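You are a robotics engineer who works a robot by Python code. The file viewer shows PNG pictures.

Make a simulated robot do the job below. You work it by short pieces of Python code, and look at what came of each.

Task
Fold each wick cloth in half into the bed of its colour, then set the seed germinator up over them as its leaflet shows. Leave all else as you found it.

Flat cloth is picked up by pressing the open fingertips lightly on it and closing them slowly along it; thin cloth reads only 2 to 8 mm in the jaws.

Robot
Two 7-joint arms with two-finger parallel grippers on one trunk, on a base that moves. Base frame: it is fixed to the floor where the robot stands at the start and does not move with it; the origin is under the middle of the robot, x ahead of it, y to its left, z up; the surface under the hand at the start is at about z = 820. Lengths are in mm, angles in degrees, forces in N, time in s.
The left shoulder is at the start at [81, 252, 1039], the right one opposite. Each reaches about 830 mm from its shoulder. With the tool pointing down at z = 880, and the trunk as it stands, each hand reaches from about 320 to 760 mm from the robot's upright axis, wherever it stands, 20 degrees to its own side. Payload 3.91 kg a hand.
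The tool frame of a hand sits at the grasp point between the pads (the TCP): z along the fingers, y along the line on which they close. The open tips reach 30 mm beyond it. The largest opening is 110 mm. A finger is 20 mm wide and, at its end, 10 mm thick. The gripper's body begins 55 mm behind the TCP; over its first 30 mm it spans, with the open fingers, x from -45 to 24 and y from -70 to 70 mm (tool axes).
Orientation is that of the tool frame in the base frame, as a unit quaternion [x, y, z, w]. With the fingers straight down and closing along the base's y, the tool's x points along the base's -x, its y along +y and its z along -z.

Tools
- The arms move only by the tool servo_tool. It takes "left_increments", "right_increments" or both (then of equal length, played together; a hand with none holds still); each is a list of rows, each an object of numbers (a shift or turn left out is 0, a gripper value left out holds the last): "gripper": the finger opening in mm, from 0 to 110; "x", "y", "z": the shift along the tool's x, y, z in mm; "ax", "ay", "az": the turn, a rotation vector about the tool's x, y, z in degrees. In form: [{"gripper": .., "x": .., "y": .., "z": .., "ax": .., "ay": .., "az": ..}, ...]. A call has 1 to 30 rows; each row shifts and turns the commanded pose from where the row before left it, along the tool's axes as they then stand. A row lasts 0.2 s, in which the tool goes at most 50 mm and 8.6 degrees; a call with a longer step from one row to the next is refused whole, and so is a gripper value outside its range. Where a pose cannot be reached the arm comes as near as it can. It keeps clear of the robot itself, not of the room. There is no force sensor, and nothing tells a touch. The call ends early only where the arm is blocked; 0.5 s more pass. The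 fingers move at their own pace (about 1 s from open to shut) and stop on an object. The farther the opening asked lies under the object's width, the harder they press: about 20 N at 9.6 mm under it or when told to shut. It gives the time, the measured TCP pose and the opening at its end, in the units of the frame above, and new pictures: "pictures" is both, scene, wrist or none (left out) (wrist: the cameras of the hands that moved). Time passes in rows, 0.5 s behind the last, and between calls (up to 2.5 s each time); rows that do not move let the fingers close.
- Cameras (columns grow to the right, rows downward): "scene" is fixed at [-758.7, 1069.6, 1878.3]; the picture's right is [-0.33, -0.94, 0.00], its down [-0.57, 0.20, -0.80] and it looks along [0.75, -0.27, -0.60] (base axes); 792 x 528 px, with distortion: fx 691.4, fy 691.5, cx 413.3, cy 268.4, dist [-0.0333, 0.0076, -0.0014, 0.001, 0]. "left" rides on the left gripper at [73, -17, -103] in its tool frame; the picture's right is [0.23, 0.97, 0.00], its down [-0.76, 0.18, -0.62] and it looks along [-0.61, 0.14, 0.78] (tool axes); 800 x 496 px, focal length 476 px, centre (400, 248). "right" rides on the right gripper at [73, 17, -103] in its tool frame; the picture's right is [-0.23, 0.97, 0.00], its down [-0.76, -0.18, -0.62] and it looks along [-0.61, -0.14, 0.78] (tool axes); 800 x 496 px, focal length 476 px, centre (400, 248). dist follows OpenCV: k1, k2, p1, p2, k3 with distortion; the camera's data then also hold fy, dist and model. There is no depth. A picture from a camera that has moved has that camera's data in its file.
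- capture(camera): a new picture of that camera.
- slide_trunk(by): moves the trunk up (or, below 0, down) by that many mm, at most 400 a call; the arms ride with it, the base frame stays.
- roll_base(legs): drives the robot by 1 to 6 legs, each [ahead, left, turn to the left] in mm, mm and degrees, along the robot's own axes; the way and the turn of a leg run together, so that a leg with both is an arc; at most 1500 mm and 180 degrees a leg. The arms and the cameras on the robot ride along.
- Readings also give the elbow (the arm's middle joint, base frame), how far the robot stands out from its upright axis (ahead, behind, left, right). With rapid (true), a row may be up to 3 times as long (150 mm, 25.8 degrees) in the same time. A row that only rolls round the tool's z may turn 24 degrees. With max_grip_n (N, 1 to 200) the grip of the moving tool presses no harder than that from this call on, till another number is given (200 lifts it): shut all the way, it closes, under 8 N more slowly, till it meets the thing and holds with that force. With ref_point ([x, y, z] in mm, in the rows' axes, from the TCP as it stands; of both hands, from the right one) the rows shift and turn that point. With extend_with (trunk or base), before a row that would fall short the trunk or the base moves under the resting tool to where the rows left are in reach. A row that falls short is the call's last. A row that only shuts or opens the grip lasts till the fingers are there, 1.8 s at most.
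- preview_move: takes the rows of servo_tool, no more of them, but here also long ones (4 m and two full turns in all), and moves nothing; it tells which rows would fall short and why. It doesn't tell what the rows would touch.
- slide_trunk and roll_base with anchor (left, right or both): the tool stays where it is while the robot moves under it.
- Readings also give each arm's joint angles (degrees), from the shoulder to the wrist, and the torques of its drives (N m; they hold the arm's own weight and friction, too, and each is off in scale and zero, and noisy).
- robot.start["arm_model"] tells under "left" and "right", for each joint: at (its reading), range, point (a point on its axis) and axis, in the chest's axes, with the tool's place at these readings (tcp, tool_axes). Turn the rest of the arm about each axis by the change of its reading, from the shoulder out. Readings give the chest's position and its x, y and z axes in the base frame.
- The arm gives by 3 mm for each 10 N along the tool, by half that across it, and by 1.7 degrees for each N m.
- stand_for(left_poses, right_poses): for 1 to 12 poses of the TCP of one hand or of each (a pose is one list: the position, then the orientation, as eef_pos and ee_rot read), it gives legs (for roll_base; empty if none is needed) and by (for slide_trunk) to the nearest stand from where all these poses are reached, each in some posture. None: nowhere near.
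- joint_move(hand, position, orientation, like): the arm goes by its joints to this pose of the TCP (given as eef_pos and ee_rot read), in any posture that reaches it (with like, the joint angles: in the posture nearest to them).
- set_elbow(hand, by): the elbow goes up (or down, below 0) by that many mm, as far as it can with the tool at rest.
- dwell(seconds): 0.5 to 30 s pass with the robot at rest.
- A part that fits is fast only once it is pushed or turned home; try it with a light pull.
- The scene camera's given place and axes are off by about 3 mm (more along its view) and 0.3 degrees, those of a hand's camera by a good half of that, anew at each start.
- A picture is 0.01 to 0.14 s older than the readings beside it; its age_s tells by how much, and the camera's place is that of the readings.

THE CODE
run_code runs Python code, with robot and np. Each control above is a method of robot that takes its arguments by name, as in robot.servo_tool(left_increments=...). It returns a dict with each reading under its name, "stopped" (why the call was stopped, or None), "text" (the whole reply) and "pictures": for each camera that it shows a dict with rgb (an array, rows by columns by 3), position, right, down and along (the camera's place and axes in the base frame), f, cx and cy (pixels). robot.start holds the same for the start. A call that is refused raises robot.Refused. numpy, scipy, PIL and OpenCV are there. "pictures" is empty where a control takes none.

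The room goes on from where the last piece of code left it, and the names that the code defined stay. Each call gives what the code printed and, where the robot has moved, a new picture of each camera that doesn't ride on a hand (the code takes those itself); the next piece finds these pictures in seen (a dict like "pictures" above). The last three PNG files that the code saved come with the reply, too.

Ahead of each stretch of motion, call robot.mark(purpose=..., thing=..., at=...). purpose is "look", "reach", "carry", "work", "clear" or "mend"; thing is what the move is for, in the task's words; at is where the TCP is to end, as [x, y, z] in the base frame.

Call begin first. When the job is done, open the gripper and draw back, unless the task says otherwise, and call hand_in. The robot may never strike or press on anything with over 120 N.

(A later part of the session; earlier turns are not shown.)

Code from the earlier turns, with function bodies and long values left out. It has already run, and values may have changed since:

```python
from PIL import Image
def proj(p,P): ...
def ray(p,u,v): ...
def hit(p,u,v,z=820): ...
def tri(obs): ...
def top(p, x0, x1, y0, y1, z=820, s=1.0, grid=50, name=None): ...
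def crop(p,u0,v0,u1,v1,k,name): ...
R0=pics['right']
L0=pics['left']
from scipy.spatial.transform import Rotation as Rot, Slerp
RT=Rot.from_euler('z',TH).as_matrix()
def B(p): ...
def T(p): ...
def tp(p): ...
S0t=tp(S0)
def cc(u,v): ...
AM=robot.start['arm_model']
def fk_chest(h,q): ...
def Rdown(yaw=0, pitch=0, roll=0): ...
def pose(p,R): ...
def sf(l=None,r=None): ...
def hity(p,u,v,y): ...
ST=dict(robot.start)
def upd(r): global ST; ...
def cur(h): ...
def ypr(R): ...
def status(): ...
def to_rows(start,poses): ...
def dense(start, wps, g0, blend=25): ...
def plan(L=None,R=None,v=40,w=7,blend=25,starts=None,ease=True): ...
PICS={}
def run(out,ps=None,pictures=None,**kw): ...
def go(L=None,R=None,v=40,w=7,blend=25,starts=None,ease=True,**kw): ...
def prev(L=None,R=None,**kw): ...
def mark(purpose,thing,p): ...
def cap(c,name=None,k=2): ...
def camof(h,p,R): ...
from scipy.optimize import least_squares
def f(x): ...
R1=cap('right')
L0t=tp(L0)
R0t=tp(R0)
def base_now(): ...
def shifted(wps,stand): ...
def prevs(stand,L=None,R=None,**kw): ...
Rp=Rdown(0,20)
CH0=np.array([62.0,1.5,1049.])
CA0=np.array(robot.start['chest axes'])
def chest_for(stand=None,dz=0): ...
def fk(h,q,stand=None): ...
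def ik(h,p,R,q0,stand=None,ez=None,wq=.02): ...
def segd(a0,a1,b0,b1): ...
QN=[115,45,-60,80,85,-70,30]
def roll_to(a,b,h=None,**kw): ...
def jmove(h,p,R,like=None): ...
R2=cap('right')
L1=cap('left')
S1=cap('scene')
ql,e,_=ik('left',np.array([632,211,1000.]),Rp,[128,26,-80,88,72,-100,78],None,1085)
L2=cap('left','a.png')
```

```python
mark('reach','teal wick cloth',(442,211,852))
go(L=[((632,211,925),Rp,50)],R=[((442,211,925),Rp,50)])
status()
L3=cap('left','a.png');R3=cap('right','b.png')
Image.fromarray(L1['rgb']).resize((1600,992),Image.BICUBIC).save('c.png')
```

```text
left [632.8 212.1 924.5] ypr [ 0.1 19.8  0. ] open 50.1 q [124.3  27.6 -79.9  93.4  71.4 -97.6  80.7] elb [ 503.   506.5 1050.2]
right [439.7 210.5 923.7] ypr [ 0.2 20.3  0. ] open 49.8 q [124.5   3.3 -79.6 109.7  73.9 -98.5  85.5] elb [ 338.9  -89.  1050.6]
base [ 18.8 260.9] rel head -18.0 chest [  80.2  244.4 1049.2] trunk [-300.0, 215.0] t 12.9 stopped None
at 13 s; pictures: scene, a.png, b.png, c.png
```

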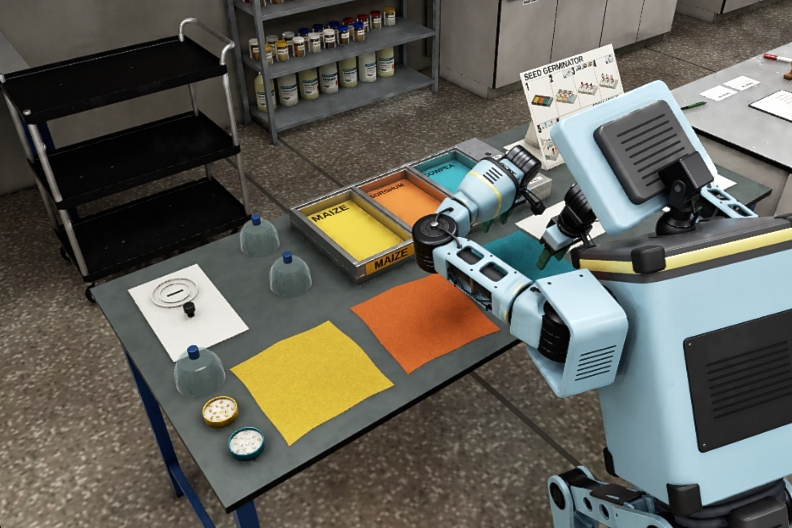

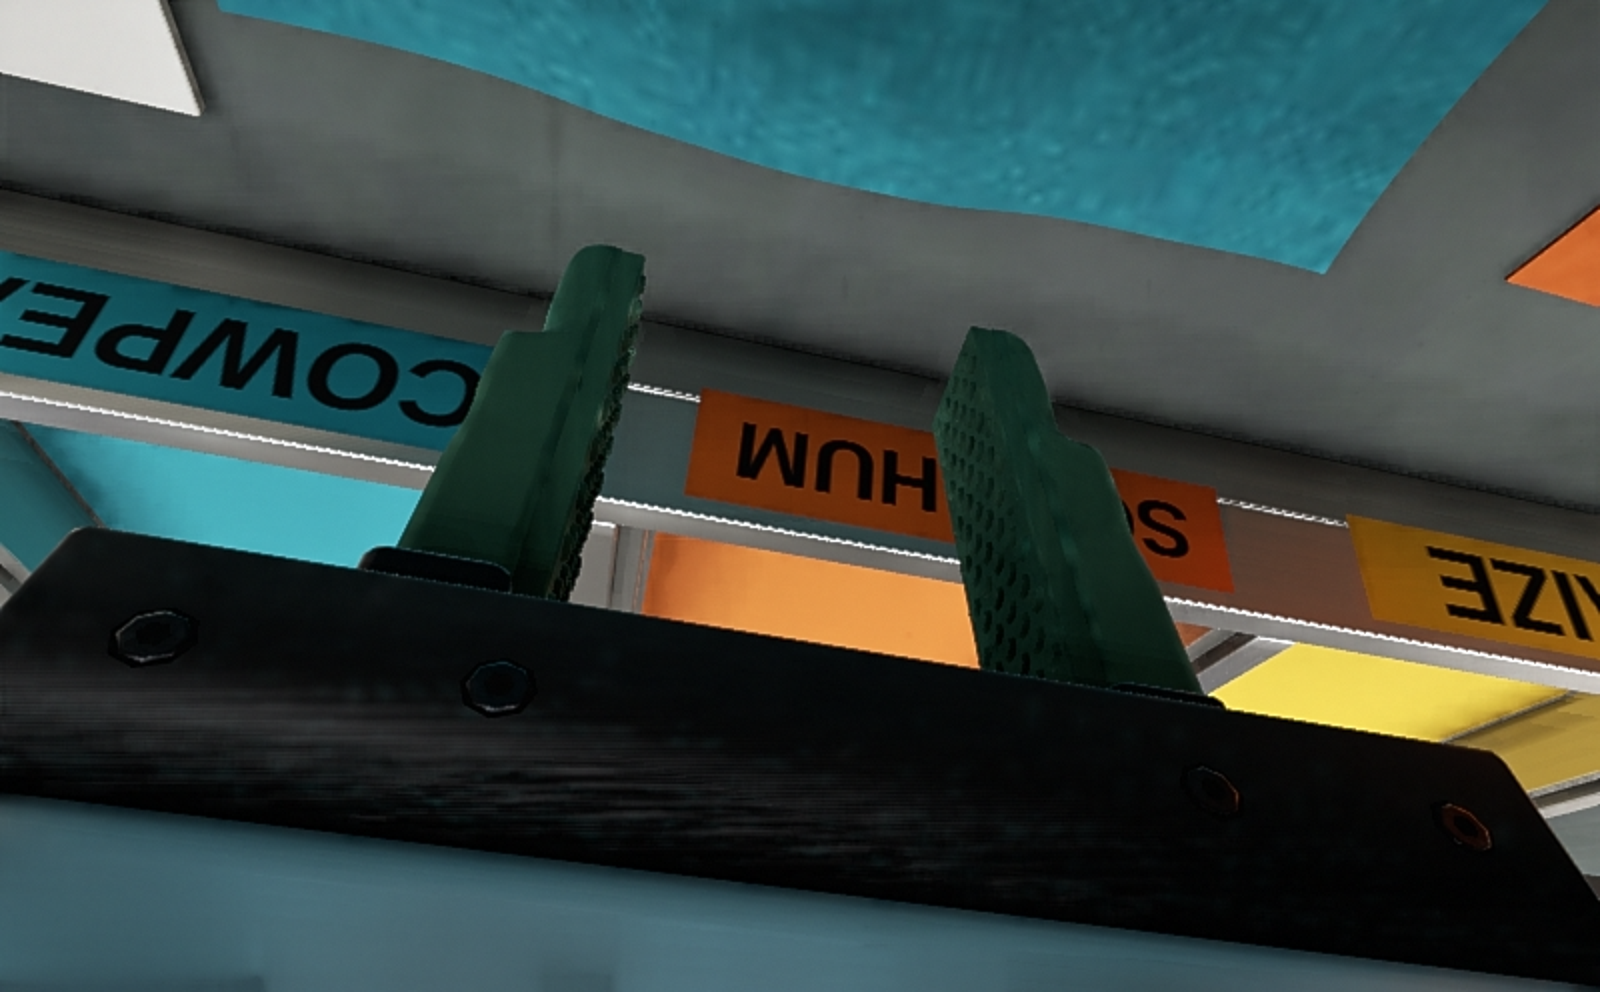

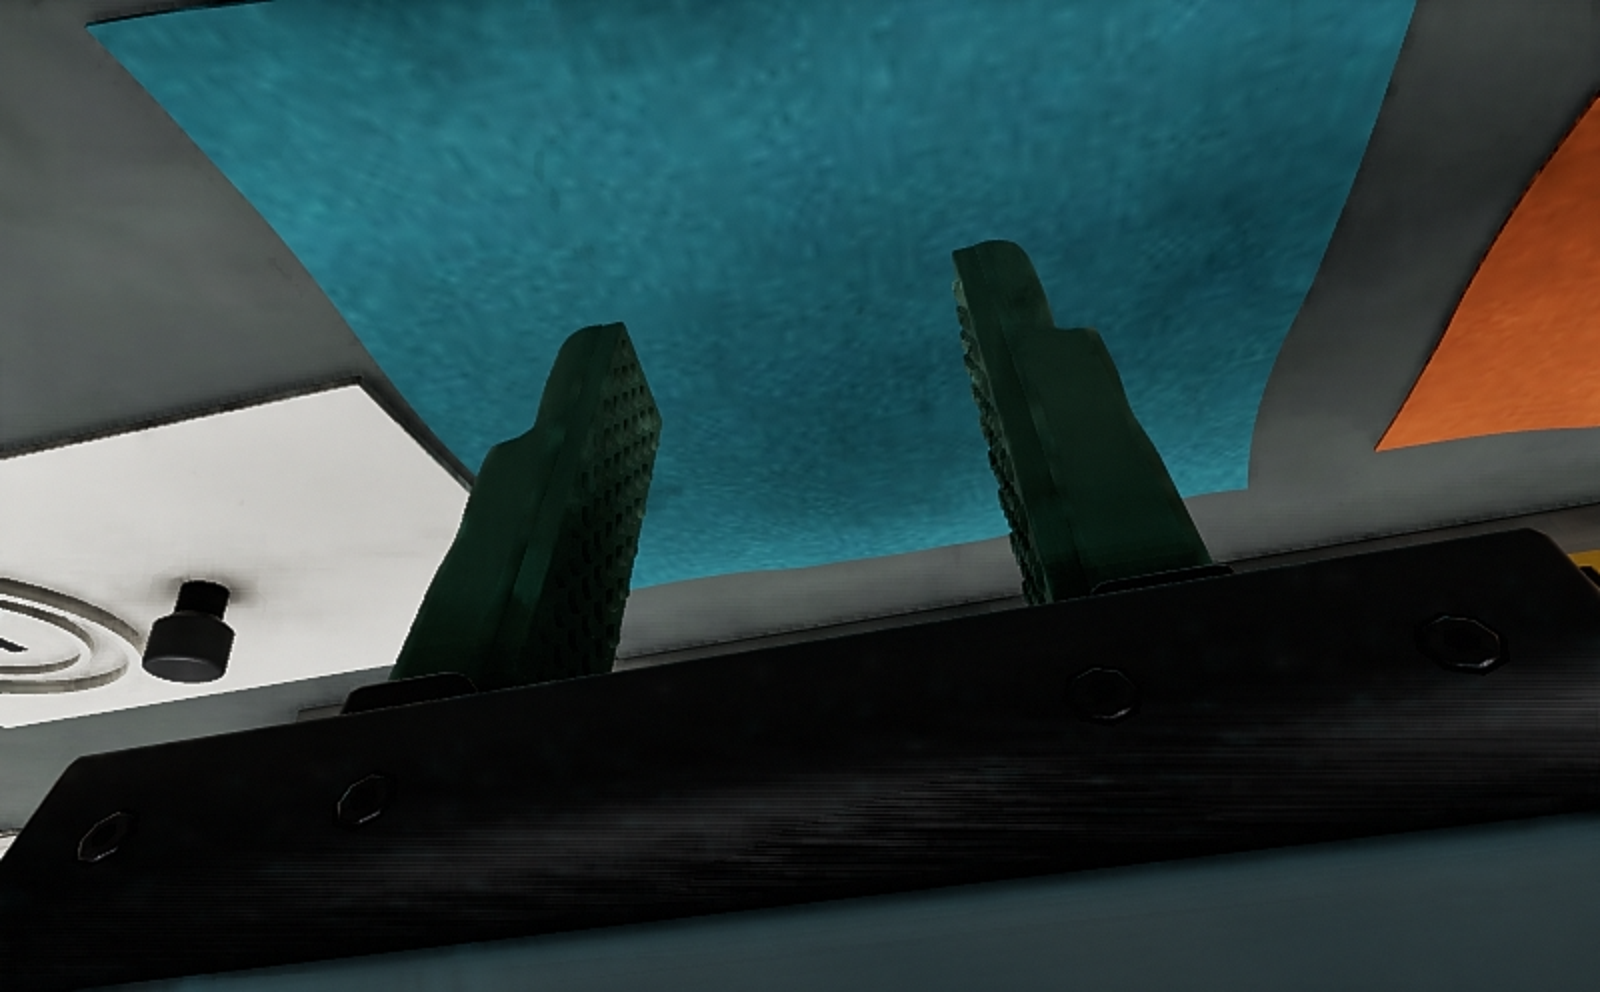

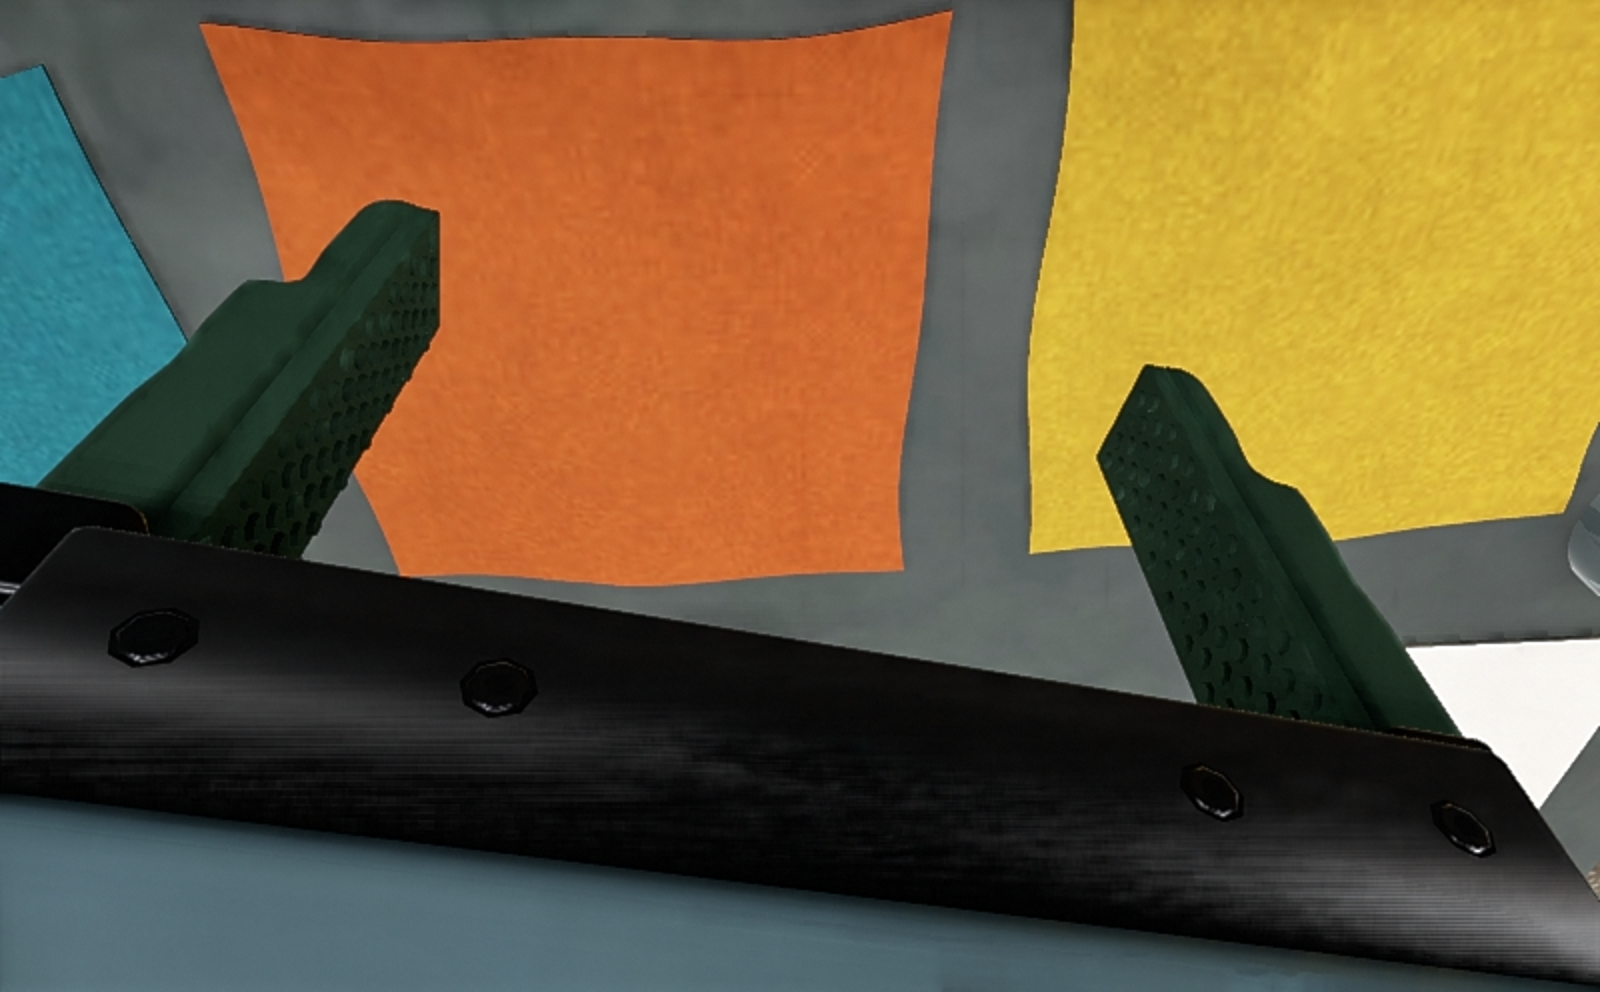

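```python
VIEWS=dict(S0=('scene',S0t),L0=('left',L0t),L1=('left',L1),L2=('left',L2),L3=('left',L3),R0=('right',R0t),R1=('right',R1),R2=('right',R2),R3=('right',R3))
def c2(u,v): x,y=cc(u,v);return (2*x+.5,2*y+.5)
OBS=dict(
tFL=dict(L0=(852,591),L2=(1269,78),L3=(1325,273),R3=(1248,489),S0=c2(1012,862)),
tNL=dict(L0=(824,54),L1=(43,65)),
tNR=dict(L0=(118,121),R3=(87,25)),
oFR=dict(L0=(938,571),L1=(399,575),L2=(1423,85),L3=(1507,280),R3=(1376,451),S0=c2(946,911)),
oNR=dict(L0=(1002,12),L1=(200,23),S0=(999,660)),
oFL=dict(L0=(1445,564),L1=(903,570),S0=(700,618)),
oNL=dict(L1=(952,11),S0=(817,749)),
yFR=dict(L0=(1578,548),L1=(1030,553),S0=(658,641)),
yFL=dict(L1=(1563,513),S0=(459,738)),
sBR=dict(L2=(735,196),L3=(702,388),S0=c2(1158,640)),
sTR=dict(L2=(722,273),L3=(685,494),S0=c2(1160,584)),
sBL=dict(L2=(1183,294),L3=(1215,487),S0=c2(893,764)),
mBR=dict(L2=(1295,321),L3=(1347,514),S0=c2(815,796)),
mTR=dict(L2=(1314,401),L3=(1372,618),S0=c2(813,735)),
hL=dict(R2=(1013,191),R1=(1431,162),S0=c2(1248,203)),
hT=dict(R2=(1067,132),R1=(1548,106),S0=c2(1359,263)),
lfTL=dict(R2=(793,587),R1=(1599-388,991-460),S0=(2*(505+118/8),2*(35+306/8))),
lfTR=dict(R1=(1599-1075,991-374),S0=(2*(505+853/8),2*(35+69/8))),
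p3NL=dict(R0=(853,350),S0=None),
p2NR=dict(R0=(1088,370),S0=(1274,430)),
)
OBS.pop('p3NL')
CAL={c:np.zeros(6) for c in('scene','left','right')}
def adj(p,x):
    M=np.stack([p['right'],p['down'],p['along']],1)
    q=dict(p);q['position']=p['position']+M@x[:3]
    M2=M@Rot.from_rotvec(np.radians(x[3:])).as_matrix()
    q['right'],q['down'],q['along']=M2.T
    return q
def h2(uv): return (np.array(uv,float)-.5)/2
def ba(extra=None,verbose=True):
    global CAL,PTS,VX
    names=list(OBS);vs=list(VIEWS);cams=['scene','left','right']
    X0=[tri([(VIEWS[v][1],*h2(uv)) for v,uv in OBS[n].items()])[0] for n in names]
    def un(x):
        C={c:x[6*i:6*i+6] for i,c in enumerate(cams)}
        V={v:x[18+6*i:24+6*i] for i,v in enumerate(vs)}
        P=dict(zip(names,x[18+6*len(vs):].reshape(-1,3)));return C,V,P
    def f(x,det=False):
        C,V,P=un(x);e=[C['scene']/[3,3,6,.3,.3,.3],C['left']/[1.7,1.7,2,.17,.17,.17],C['right']/[1.7,1.7,2,.17,.17,.17]]
        cm={}
        for v in vs:
            e.append(V[v]/([.5,.5,.5,.07,.07,.07] if VIEWS[v][0]!='scene' else [.01]*6));cm[v]=adj(VIEWS[v][1],C[VIEWS[v][0]]+V[v])
        for n in names:
            for v,uv in OBS[n].items():
                r=proj(cm[v],P[n])[0]-h2(uv);e.append(r/.6)
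                if det and np.abs(r).max()>1.2: print('  res',n,v,r)
        if extra: e.append(extra(P))
        return np.concatenate(e)
    s=least_squares(f,np.r_[np.zeros(18+6*len(vs)),np.ravel(X0)],loss='soft_l1',f_scale=2)
    CAL,VX,PTS=un(s.x);f(s.x,True)
    if verbose:
        for c in cams: print(c,np.round(CAL[c],2).tolist())
        for n in names: print(n,PTS[n])
        print('cost',s.cost)
cl=['tFL','tNL','tNR','oFR','oNR','oFL','oNL','yFR','yFL']
def ex(P):
    z=np.array([P[n][2] for n in cl]);return (z-z.mean())/.7
ba(ex)
print({v:np.round(VX[v],2).tolist() for v in VX})
```

```text
scene [0.02, -0.51, 2.38, -0.38, -0.06, -0.02]
left [1.53, -0.82, -3.18, -0.11, 0.11, -0.06]
right [0.62, 0.47, -0.63, -0.05, 0.06, -0.04]
tFL [660.7 338.9 825. ]
tNL [409.4 341.3 823.3]
tNR [410.9  92.7 823.7]
oFR [651.9 380.8 823.6]
oNR [401.2 400.6 823.3]
oFL [667.2 629.7 823.8]
oNL [417.3 648.6 823.7]
yFR [661.7 691.  823.5]
yFL [656.2 939.3 823.6]
sBR [726.8 200.8 844.1]
sTR [726.4 200.9 877.1]
sBL [726.6 349.7 842.9]
mBR [726.2 391.  843.7]
mTR [727.5 391.5 876.3]
hL [955.  -57.4 880.5]
hT [874.7 -57.6 880.6]
lfTL [ 993.7 -201.6 1085.9]
lfTR [ 996.2 -623.8 1085.6]
p2NR [ 515.7 -224.1  823.2]
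cost 21.746064365359274
{'S0': [0.0, -0.0, 0.0, -0.0, -0.0, -0.0], 'L0': [0.25, 0.58, 0.24, -0.08, 0.01, 0.04], 'L1': [-0.04, 0.09, -0.27, -0.01, -0.0, -0.01], 'L2': [0.05, -0.03, -0.32, 0.0, 0.03, -0.01], 'L3': [-0.12, -0.82, 0.18, 0.06, -0.02, -0.03], 'R0': [0.0, 0.01, -0.0, -0.0, 0.0, 0.0], 'R1': [0.1, 0.02, 0.03, -0.01, 0.02, 0.02], 'R2': [-0.17, 0.14, 0.01, -0.02, -0.03, -0.0], 'R3': [0.11, -0.13, -0.07, 0.02, 0.02, -0.02]}
at 13 s; pictures: none, as the robot has not moved
```

```python
def V(n): return adj(VIEWS[n][1],CAL[VIEWS[n][0]]+VX[n])
def cap(c,name=None,k=2,key=None):
    raw=tp(robot.capture(camera=c)['pictures'][c]);p=adj(raw,CAL[c]);p['raw']=raw;p['cam']=c;PICS[c]=p
    if name:
        im=Image.fromarray(p['rgb']);im.resize((im.width*k,im.height*k),Image.BICUBIC).save(name)
    return p
top(V('L2'),700,1080,-120,600,z=880,s=2.2,grid=20,name='a.png')
top(adj(S1,CAL['scene']),700,1080,-120,600,z=880,s=2.2,grid=20,name='b.png')
a=top(V('L3'),380,700,60,380,z=823.5,s=2.4,grid=20);b=top(V('R3'),380,700,60,380,z=823.5,s=2.4,grid=20)
Image.fromarray(np.hstack([a,b])).save('c.png')
```

```text
at 13 s; pictures: a.png, b.png, c.png
```

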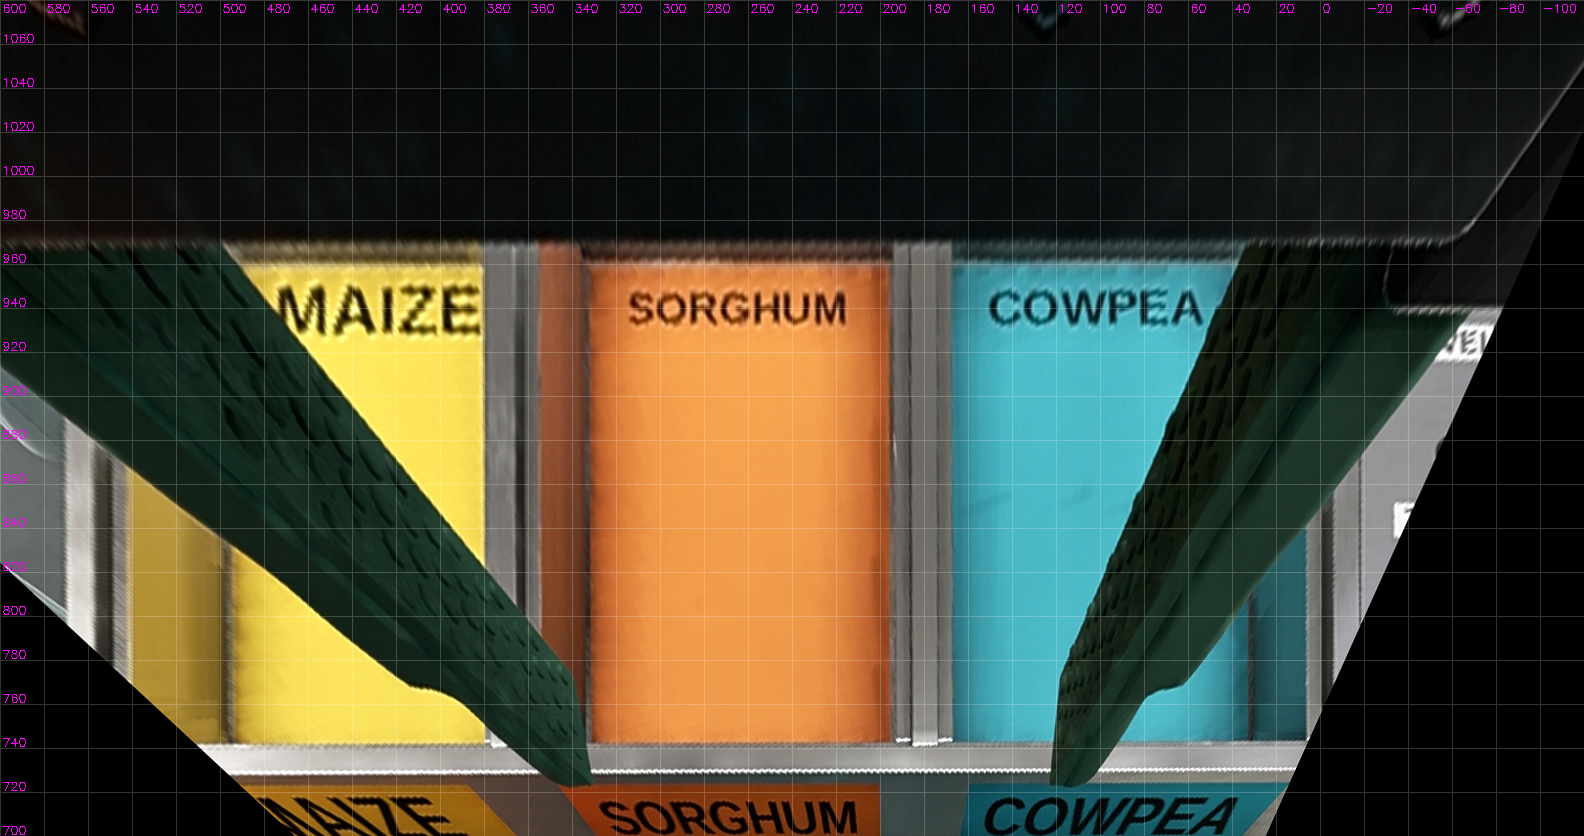

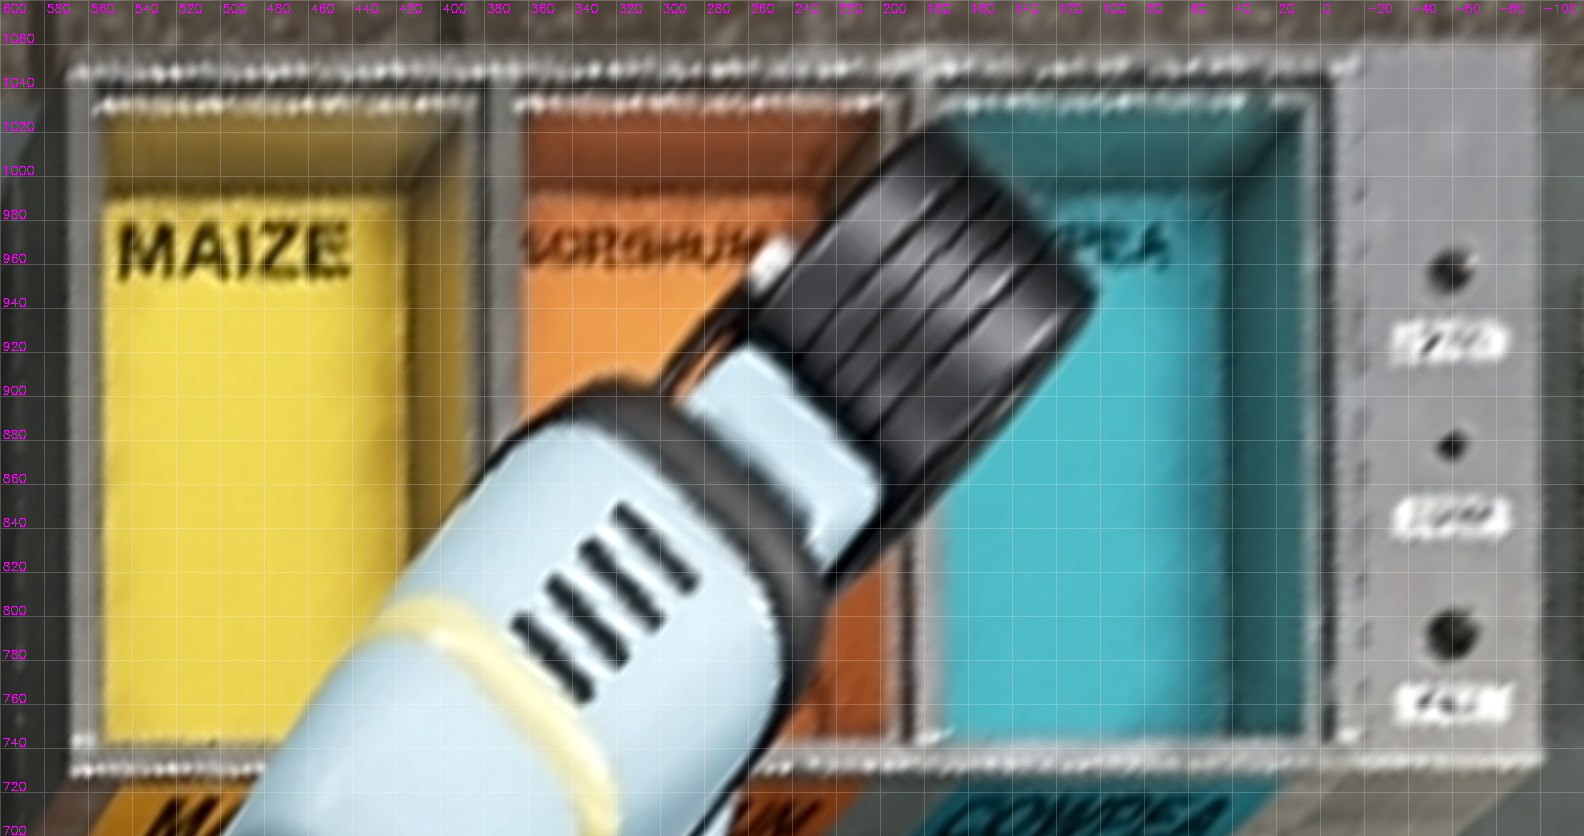

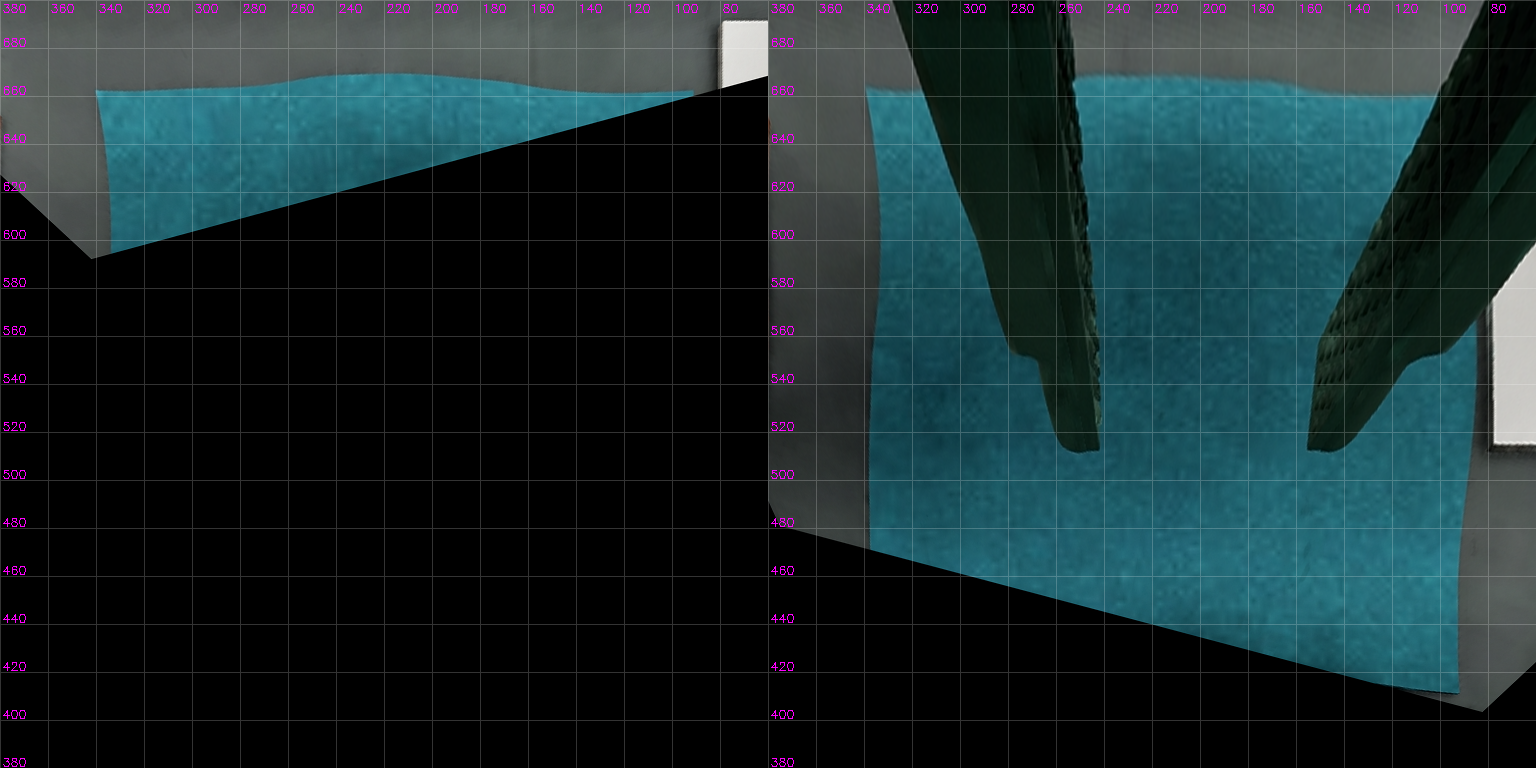

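```python
def tq():
    for h in('left','right'): print(h,'tq',np.round(ST[h+'_joint torques'],2).tolist())
tq()
mark('reach','teal wick cloth',(440,216,853))
go(L=[((630,213,870),Rp),((630,213,860),Rp)],R=[((440,216,870),Rp),((440,216,860),Rp)],v=25)
status();tq()
go(L=[((630,213,853),Rp)],R=[((440,216,853),Rp)],v=4)
status();tq()
L4=cap('left','a.png');R4=cap('right','b.png')
```

```text
left tq [25.94, -0.26, 11.04, 0.35, -0.5, 0.08, 0.05]
right tq [14.81, 1.08, 7.56, -0.3, -0.36, 0.29, 0.19]
left [629.6 211.5 860.3] ypr [ 0.1 20.   0.1] open 50.1 q [119.5  28.5 -84.   95.2  66.9 -92.2  83.2] elb [ 503.4  512.  1016.8]
right [441.9 217.  860.9] ypr [-0.2 19.4 -0.1] open 49.8 q [119.    2.8 -85.5 109.2  67.4 -94.8  86.7] elb [ 341.   -88.3 1016.6]
base [ 18.8 260.9] rel head -18.0 chest [  80.4  245.3 1048.4] trunk [-300.0, 215.0] t 14.1 stopped None
left tq [25.69, 0.13, 11.74, 0.58, -0.38, 0.2, 0.04]
right tq [15.37, -0.2, 7.65, 0.08, -0.26, 0.19, 0.2]
left [630.8 213.8 853. ] ypr [-0.  19.9 -0.1] open 50.1 q [118.7  28.8 -84.3  95.4  66.2 -91.5  83.2] elb [ 503.8  514.8 1015.7]
right [439.1 216.  853.2] ypr [-0.4 20.3 -0.1] open 49.8 q [118.2   3.1 -86.5 110.4  65.6 -94.4  87.7] elb [ 336.4  -89.7 1005.4]
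base [ 18.8 260.9] rel head -18.0 chest [  80.3  245.3 1048.4] trunk [-300.0, 215.0] t 15.1 stopped None
left tq [24.99, 0.45, 11.19, 0.44, -0.38, 0.14, 0.02]
right tq [14.49, 0.44, 7.3, 0.72, -0.24, 0.13, 0.27]
at 15 s; pictures: scene, a.png, b.png
```

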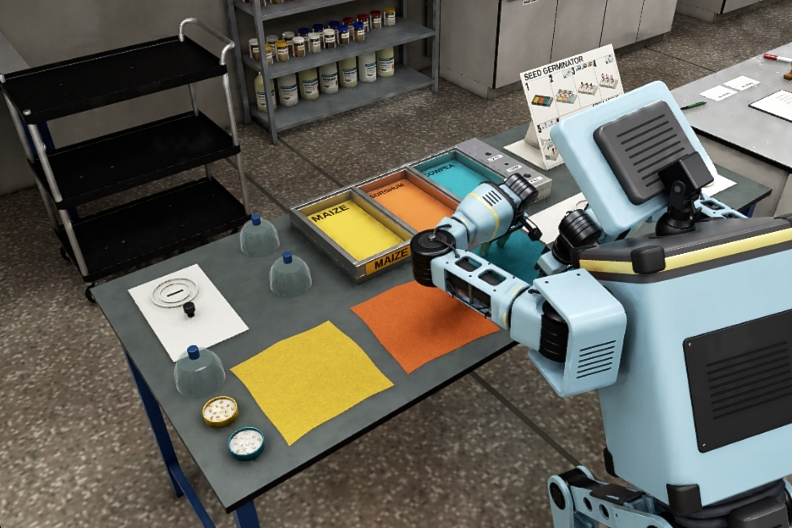

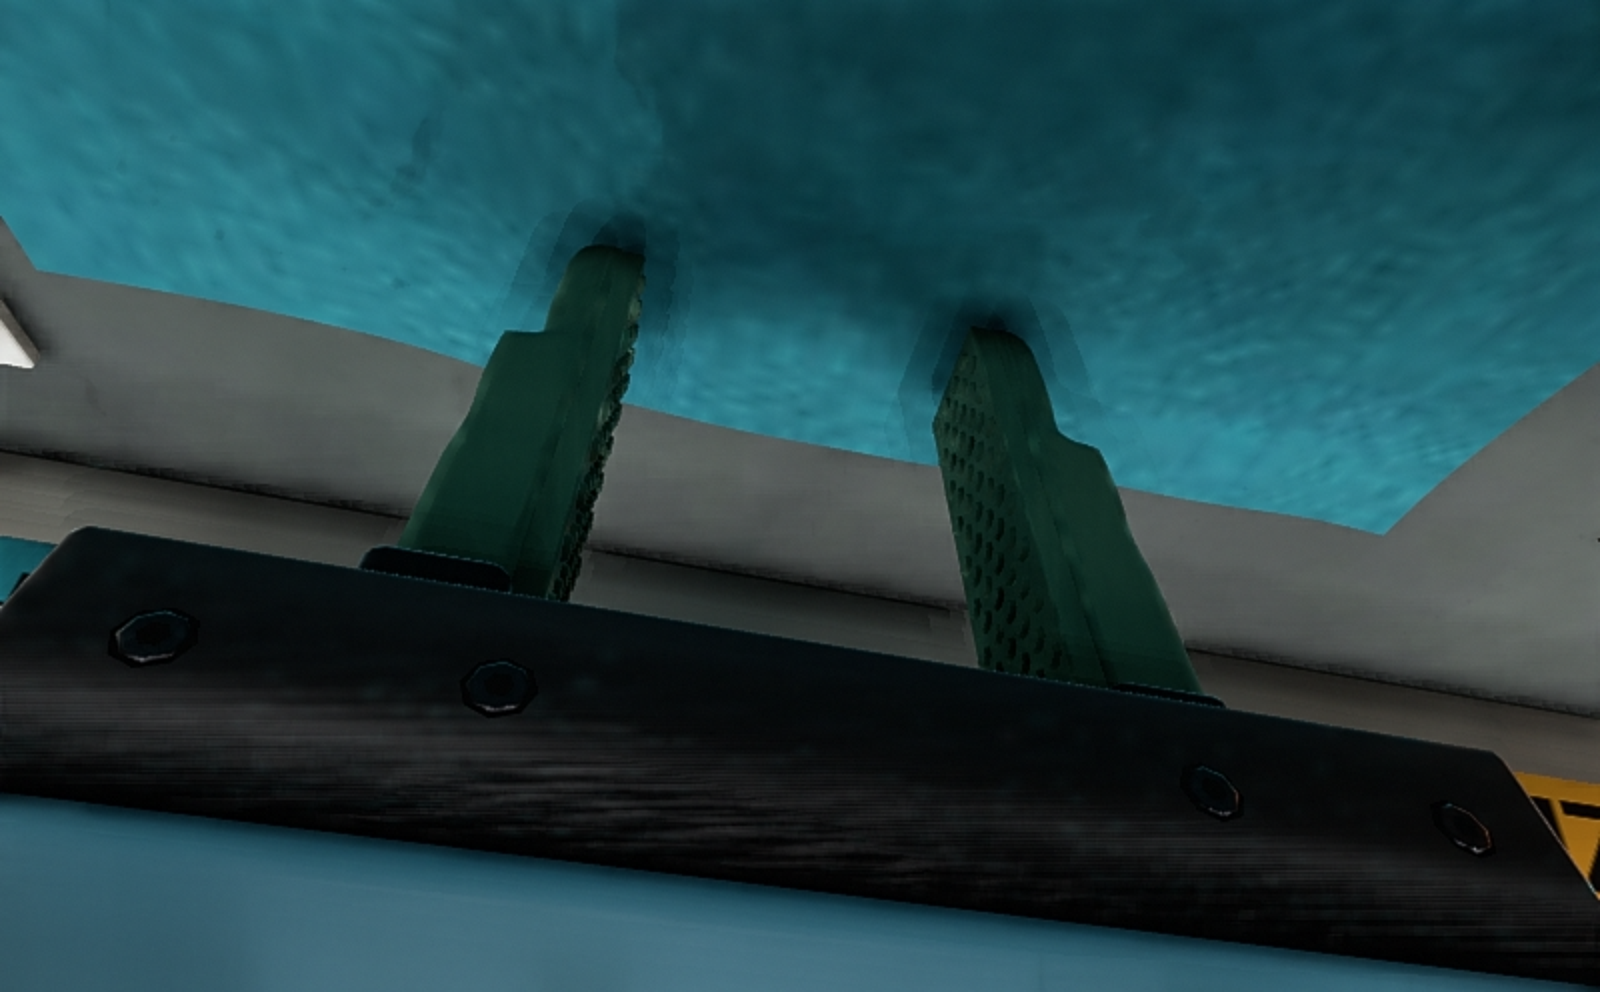

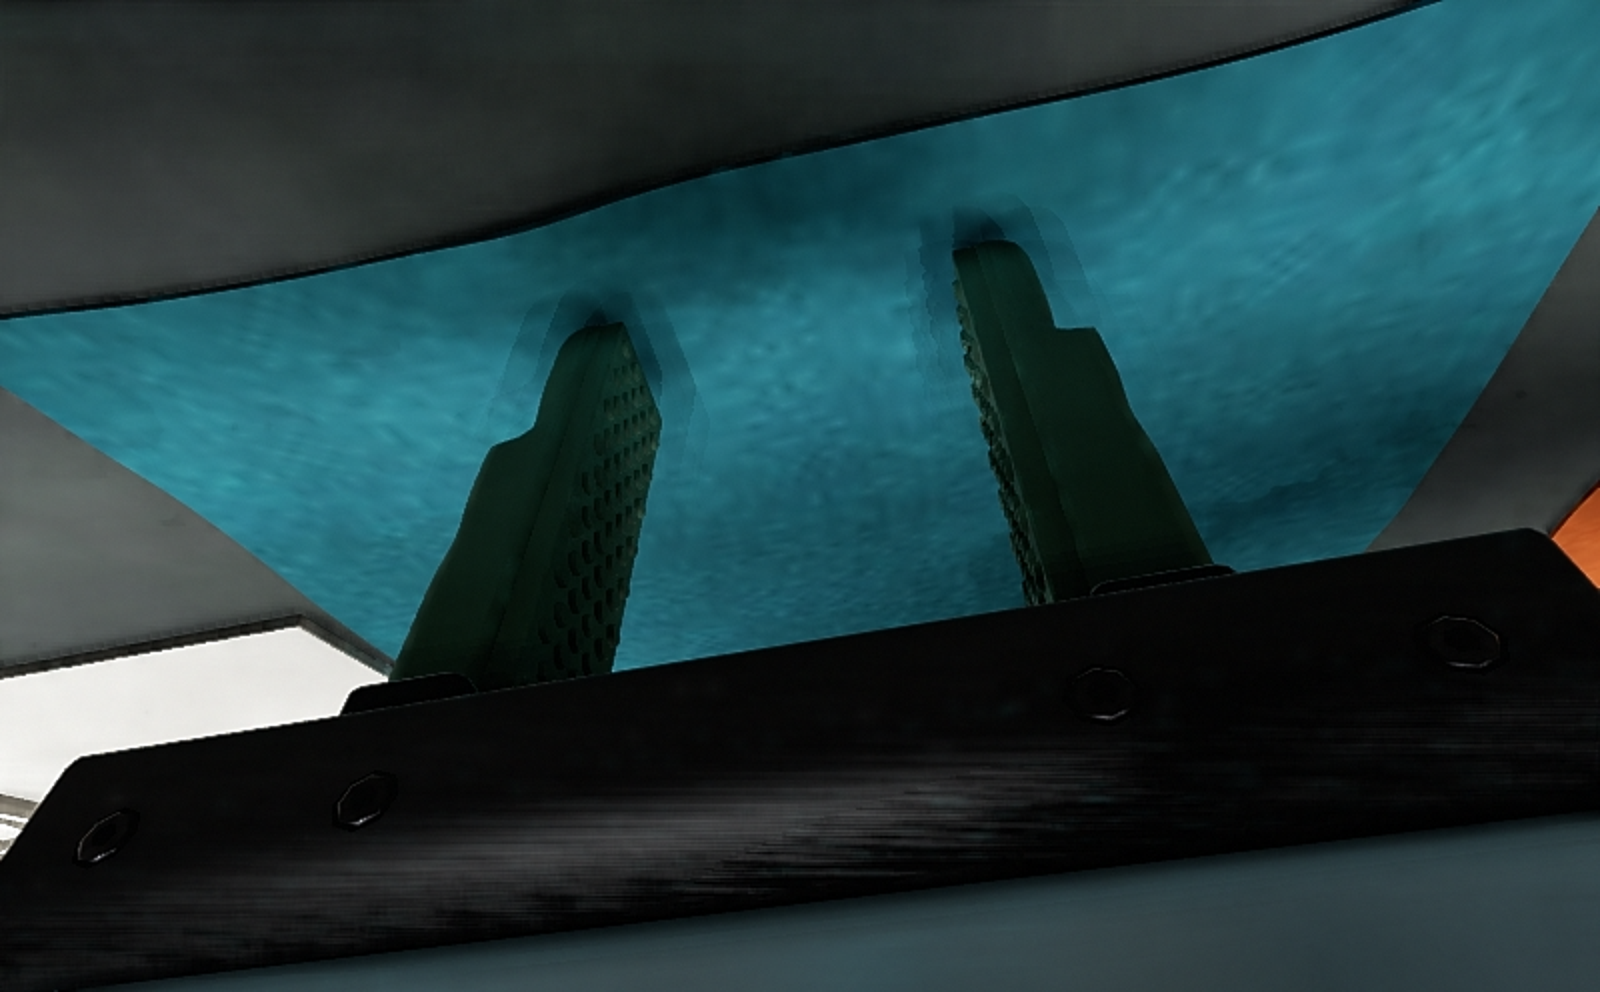

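```python
def toolcam(h):
    p=L4 if h=='left' else R4;pp,RR=cur(h);q=dict(p['raw'])
    q['position']=RR.T@(q['position']-pp)
    for k in('right','down','along'): q[k]=RR.T@q[k]
    return q
np.set_printoptions(precision=2)
TC={h:toolcam(h) for h in('left','right')}
for h in TC: print({k:TC[h][k].round(4).tolist() for k in('position','right','down','along')})
FO=dict(left=[(-55,(440,211)),(-25,(645,257)),(25,(972,326)),(55,(1146,365))],right=[(-55,(443,361)),(-25,(623,322)),(25,(952,251)),(55,(1162,207))])
for h in FO:
    for cal in (np.zeros(6),CAL[h]):
        c=adj(TC[h],cal)
        s=least_squares(lambda x:np.concatenate([proj(c,[x[0],y+x[1]+np.sign(y)*x[3],x[2]])[0]-h2(uv) for y,uv in FO[h]]),[10,0,30,0]);print(h,s.x,s.fun)
np.set_printoptions(precision=1)
```

```text
{'position': [74.9273, -17.7997, -104.1272], 'right': [0.2271, 0.9738, -0.0019], 'down': [-0.7623, 0.1766, -0.6226], 'along': [-0.6059, 0.1428, 0.7826]}
{'position': [72.4686, 15.8589, -103.4256], 'right': [-0.2263, 0.9741, -0.0003], 'down': [-0.7621, -0.1773, -0.6227], 'along': [-0.6064, -0.1407, 0.7826]}
left [10.37 -0.59 30.41  0.92] [-0.08  0.88 -0.05 -0.26 -0.14  0.08  0.29 -0.78]
left [13.08  0.62 28.29  0.93] [-0.09  0.64  0.02 -0.34 -0.1   0.21  0.18 -0.56]
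right [10.18 -1.25 28.06  0.44] [ 0.14 -0.21 -0.16  0.08 -0.09  0.33  0.1  -0.21]
right [ 9.92 -0.55 27.21  0.44] [ 0.08 -0.38 -0.15 -0.02 -0.05  0.4   0.12 -0.02]
at 15 s; pictures: none, as the robot has not moved
```

```python
def rel(L=None,R=None,n=1,**kw):
    # shift(s) in table axes from the commanded pose
    a={}
    for h,d in(('left',L),('right',R)):
        if d is not None:
            RR=cur(h)[1];t=RR.T@np.array(d,float)/n
            a[h+'_increments']=[dict(x=float(t[0]),y=float(t[1]),z=float(t[2])) for _ in range(n)]
    return run(a,**kw)
rel((0,0,-2.5),(0,0,-2.5));status();tq()
```

```text
left [630.7 213.7 852.8] ypr [ 0.1 20.  -0. ] open 50.1 q [118.6  28.8 -84.3  95.5  66.  -91.5  83.3] elb [ 503.8  514.8 1015.7]
right [439.3 216.  852.9] ypr [-0.4 20.4  0. ] open 49.8 q [118.1   3.1 -86.6 110.4  65.4 -94.4  87.8] elb [ 336.4  -89.7 1005.4]
base [ 18.8 260.9] rel head -18.0 chest [  79.9  245.3 1048.5] trunk [-300.0, 215.0] t 15.6 stopped None
left tq [22.32, 0.22, 9.84, 0.59, -0.08, 0.15, 0.03]
right tq [11.91, -0.36, 5.34, 0.08, 0.05, 0.34, 0.24]
at 16 s; pictures: scene
```

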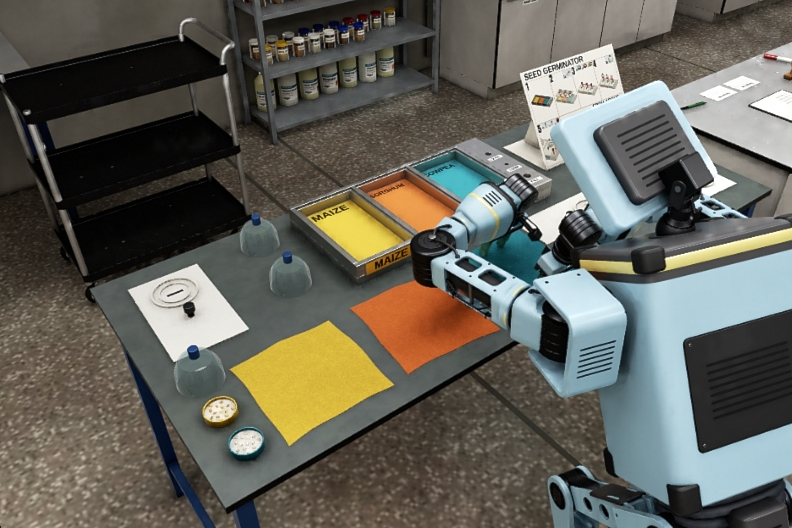

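```python
mark('work','teal wick cloth',(440,216,853))
rows=[dict(gripper=float(g)) for g in (44,38,32,26,20,14,8,0)]
run(dict(left_increments=rows,right_increments=rows));status();tq()
cap('left','a.png');cap('right','b.png');
```

```text
left [630.7 213.6 852.8] ypr [-0.5 19.9  0.2] open 2.4 q [118.6  28.9 -84.2  95.5  66.  -91.4  82.8] elb [ 504.1  515.4 1011.8]
right [439.2 215.3 853.2] ypr [-0.  20.4  0.1] open 2.6 q [118.    3.2 -86.5 110.5  65.4 -94.4  87.5] elb [ 342.   -91.5 1009.3]
base [ 18.8 260.9] rel head -18.0 chest [  79.1  244.2 1049. ] trunk [-300.0, 215.0] t 23.6 stopped None
left tq [22.55, 0.54, 9.54, 0.27, -0.2, -0.13, 0.03]
right tq [12.85, -0.69, 5.84, 0.36, -0.06, 0.76, 0.25]
at 24 s; pictures: scene, a.png, b.png
```

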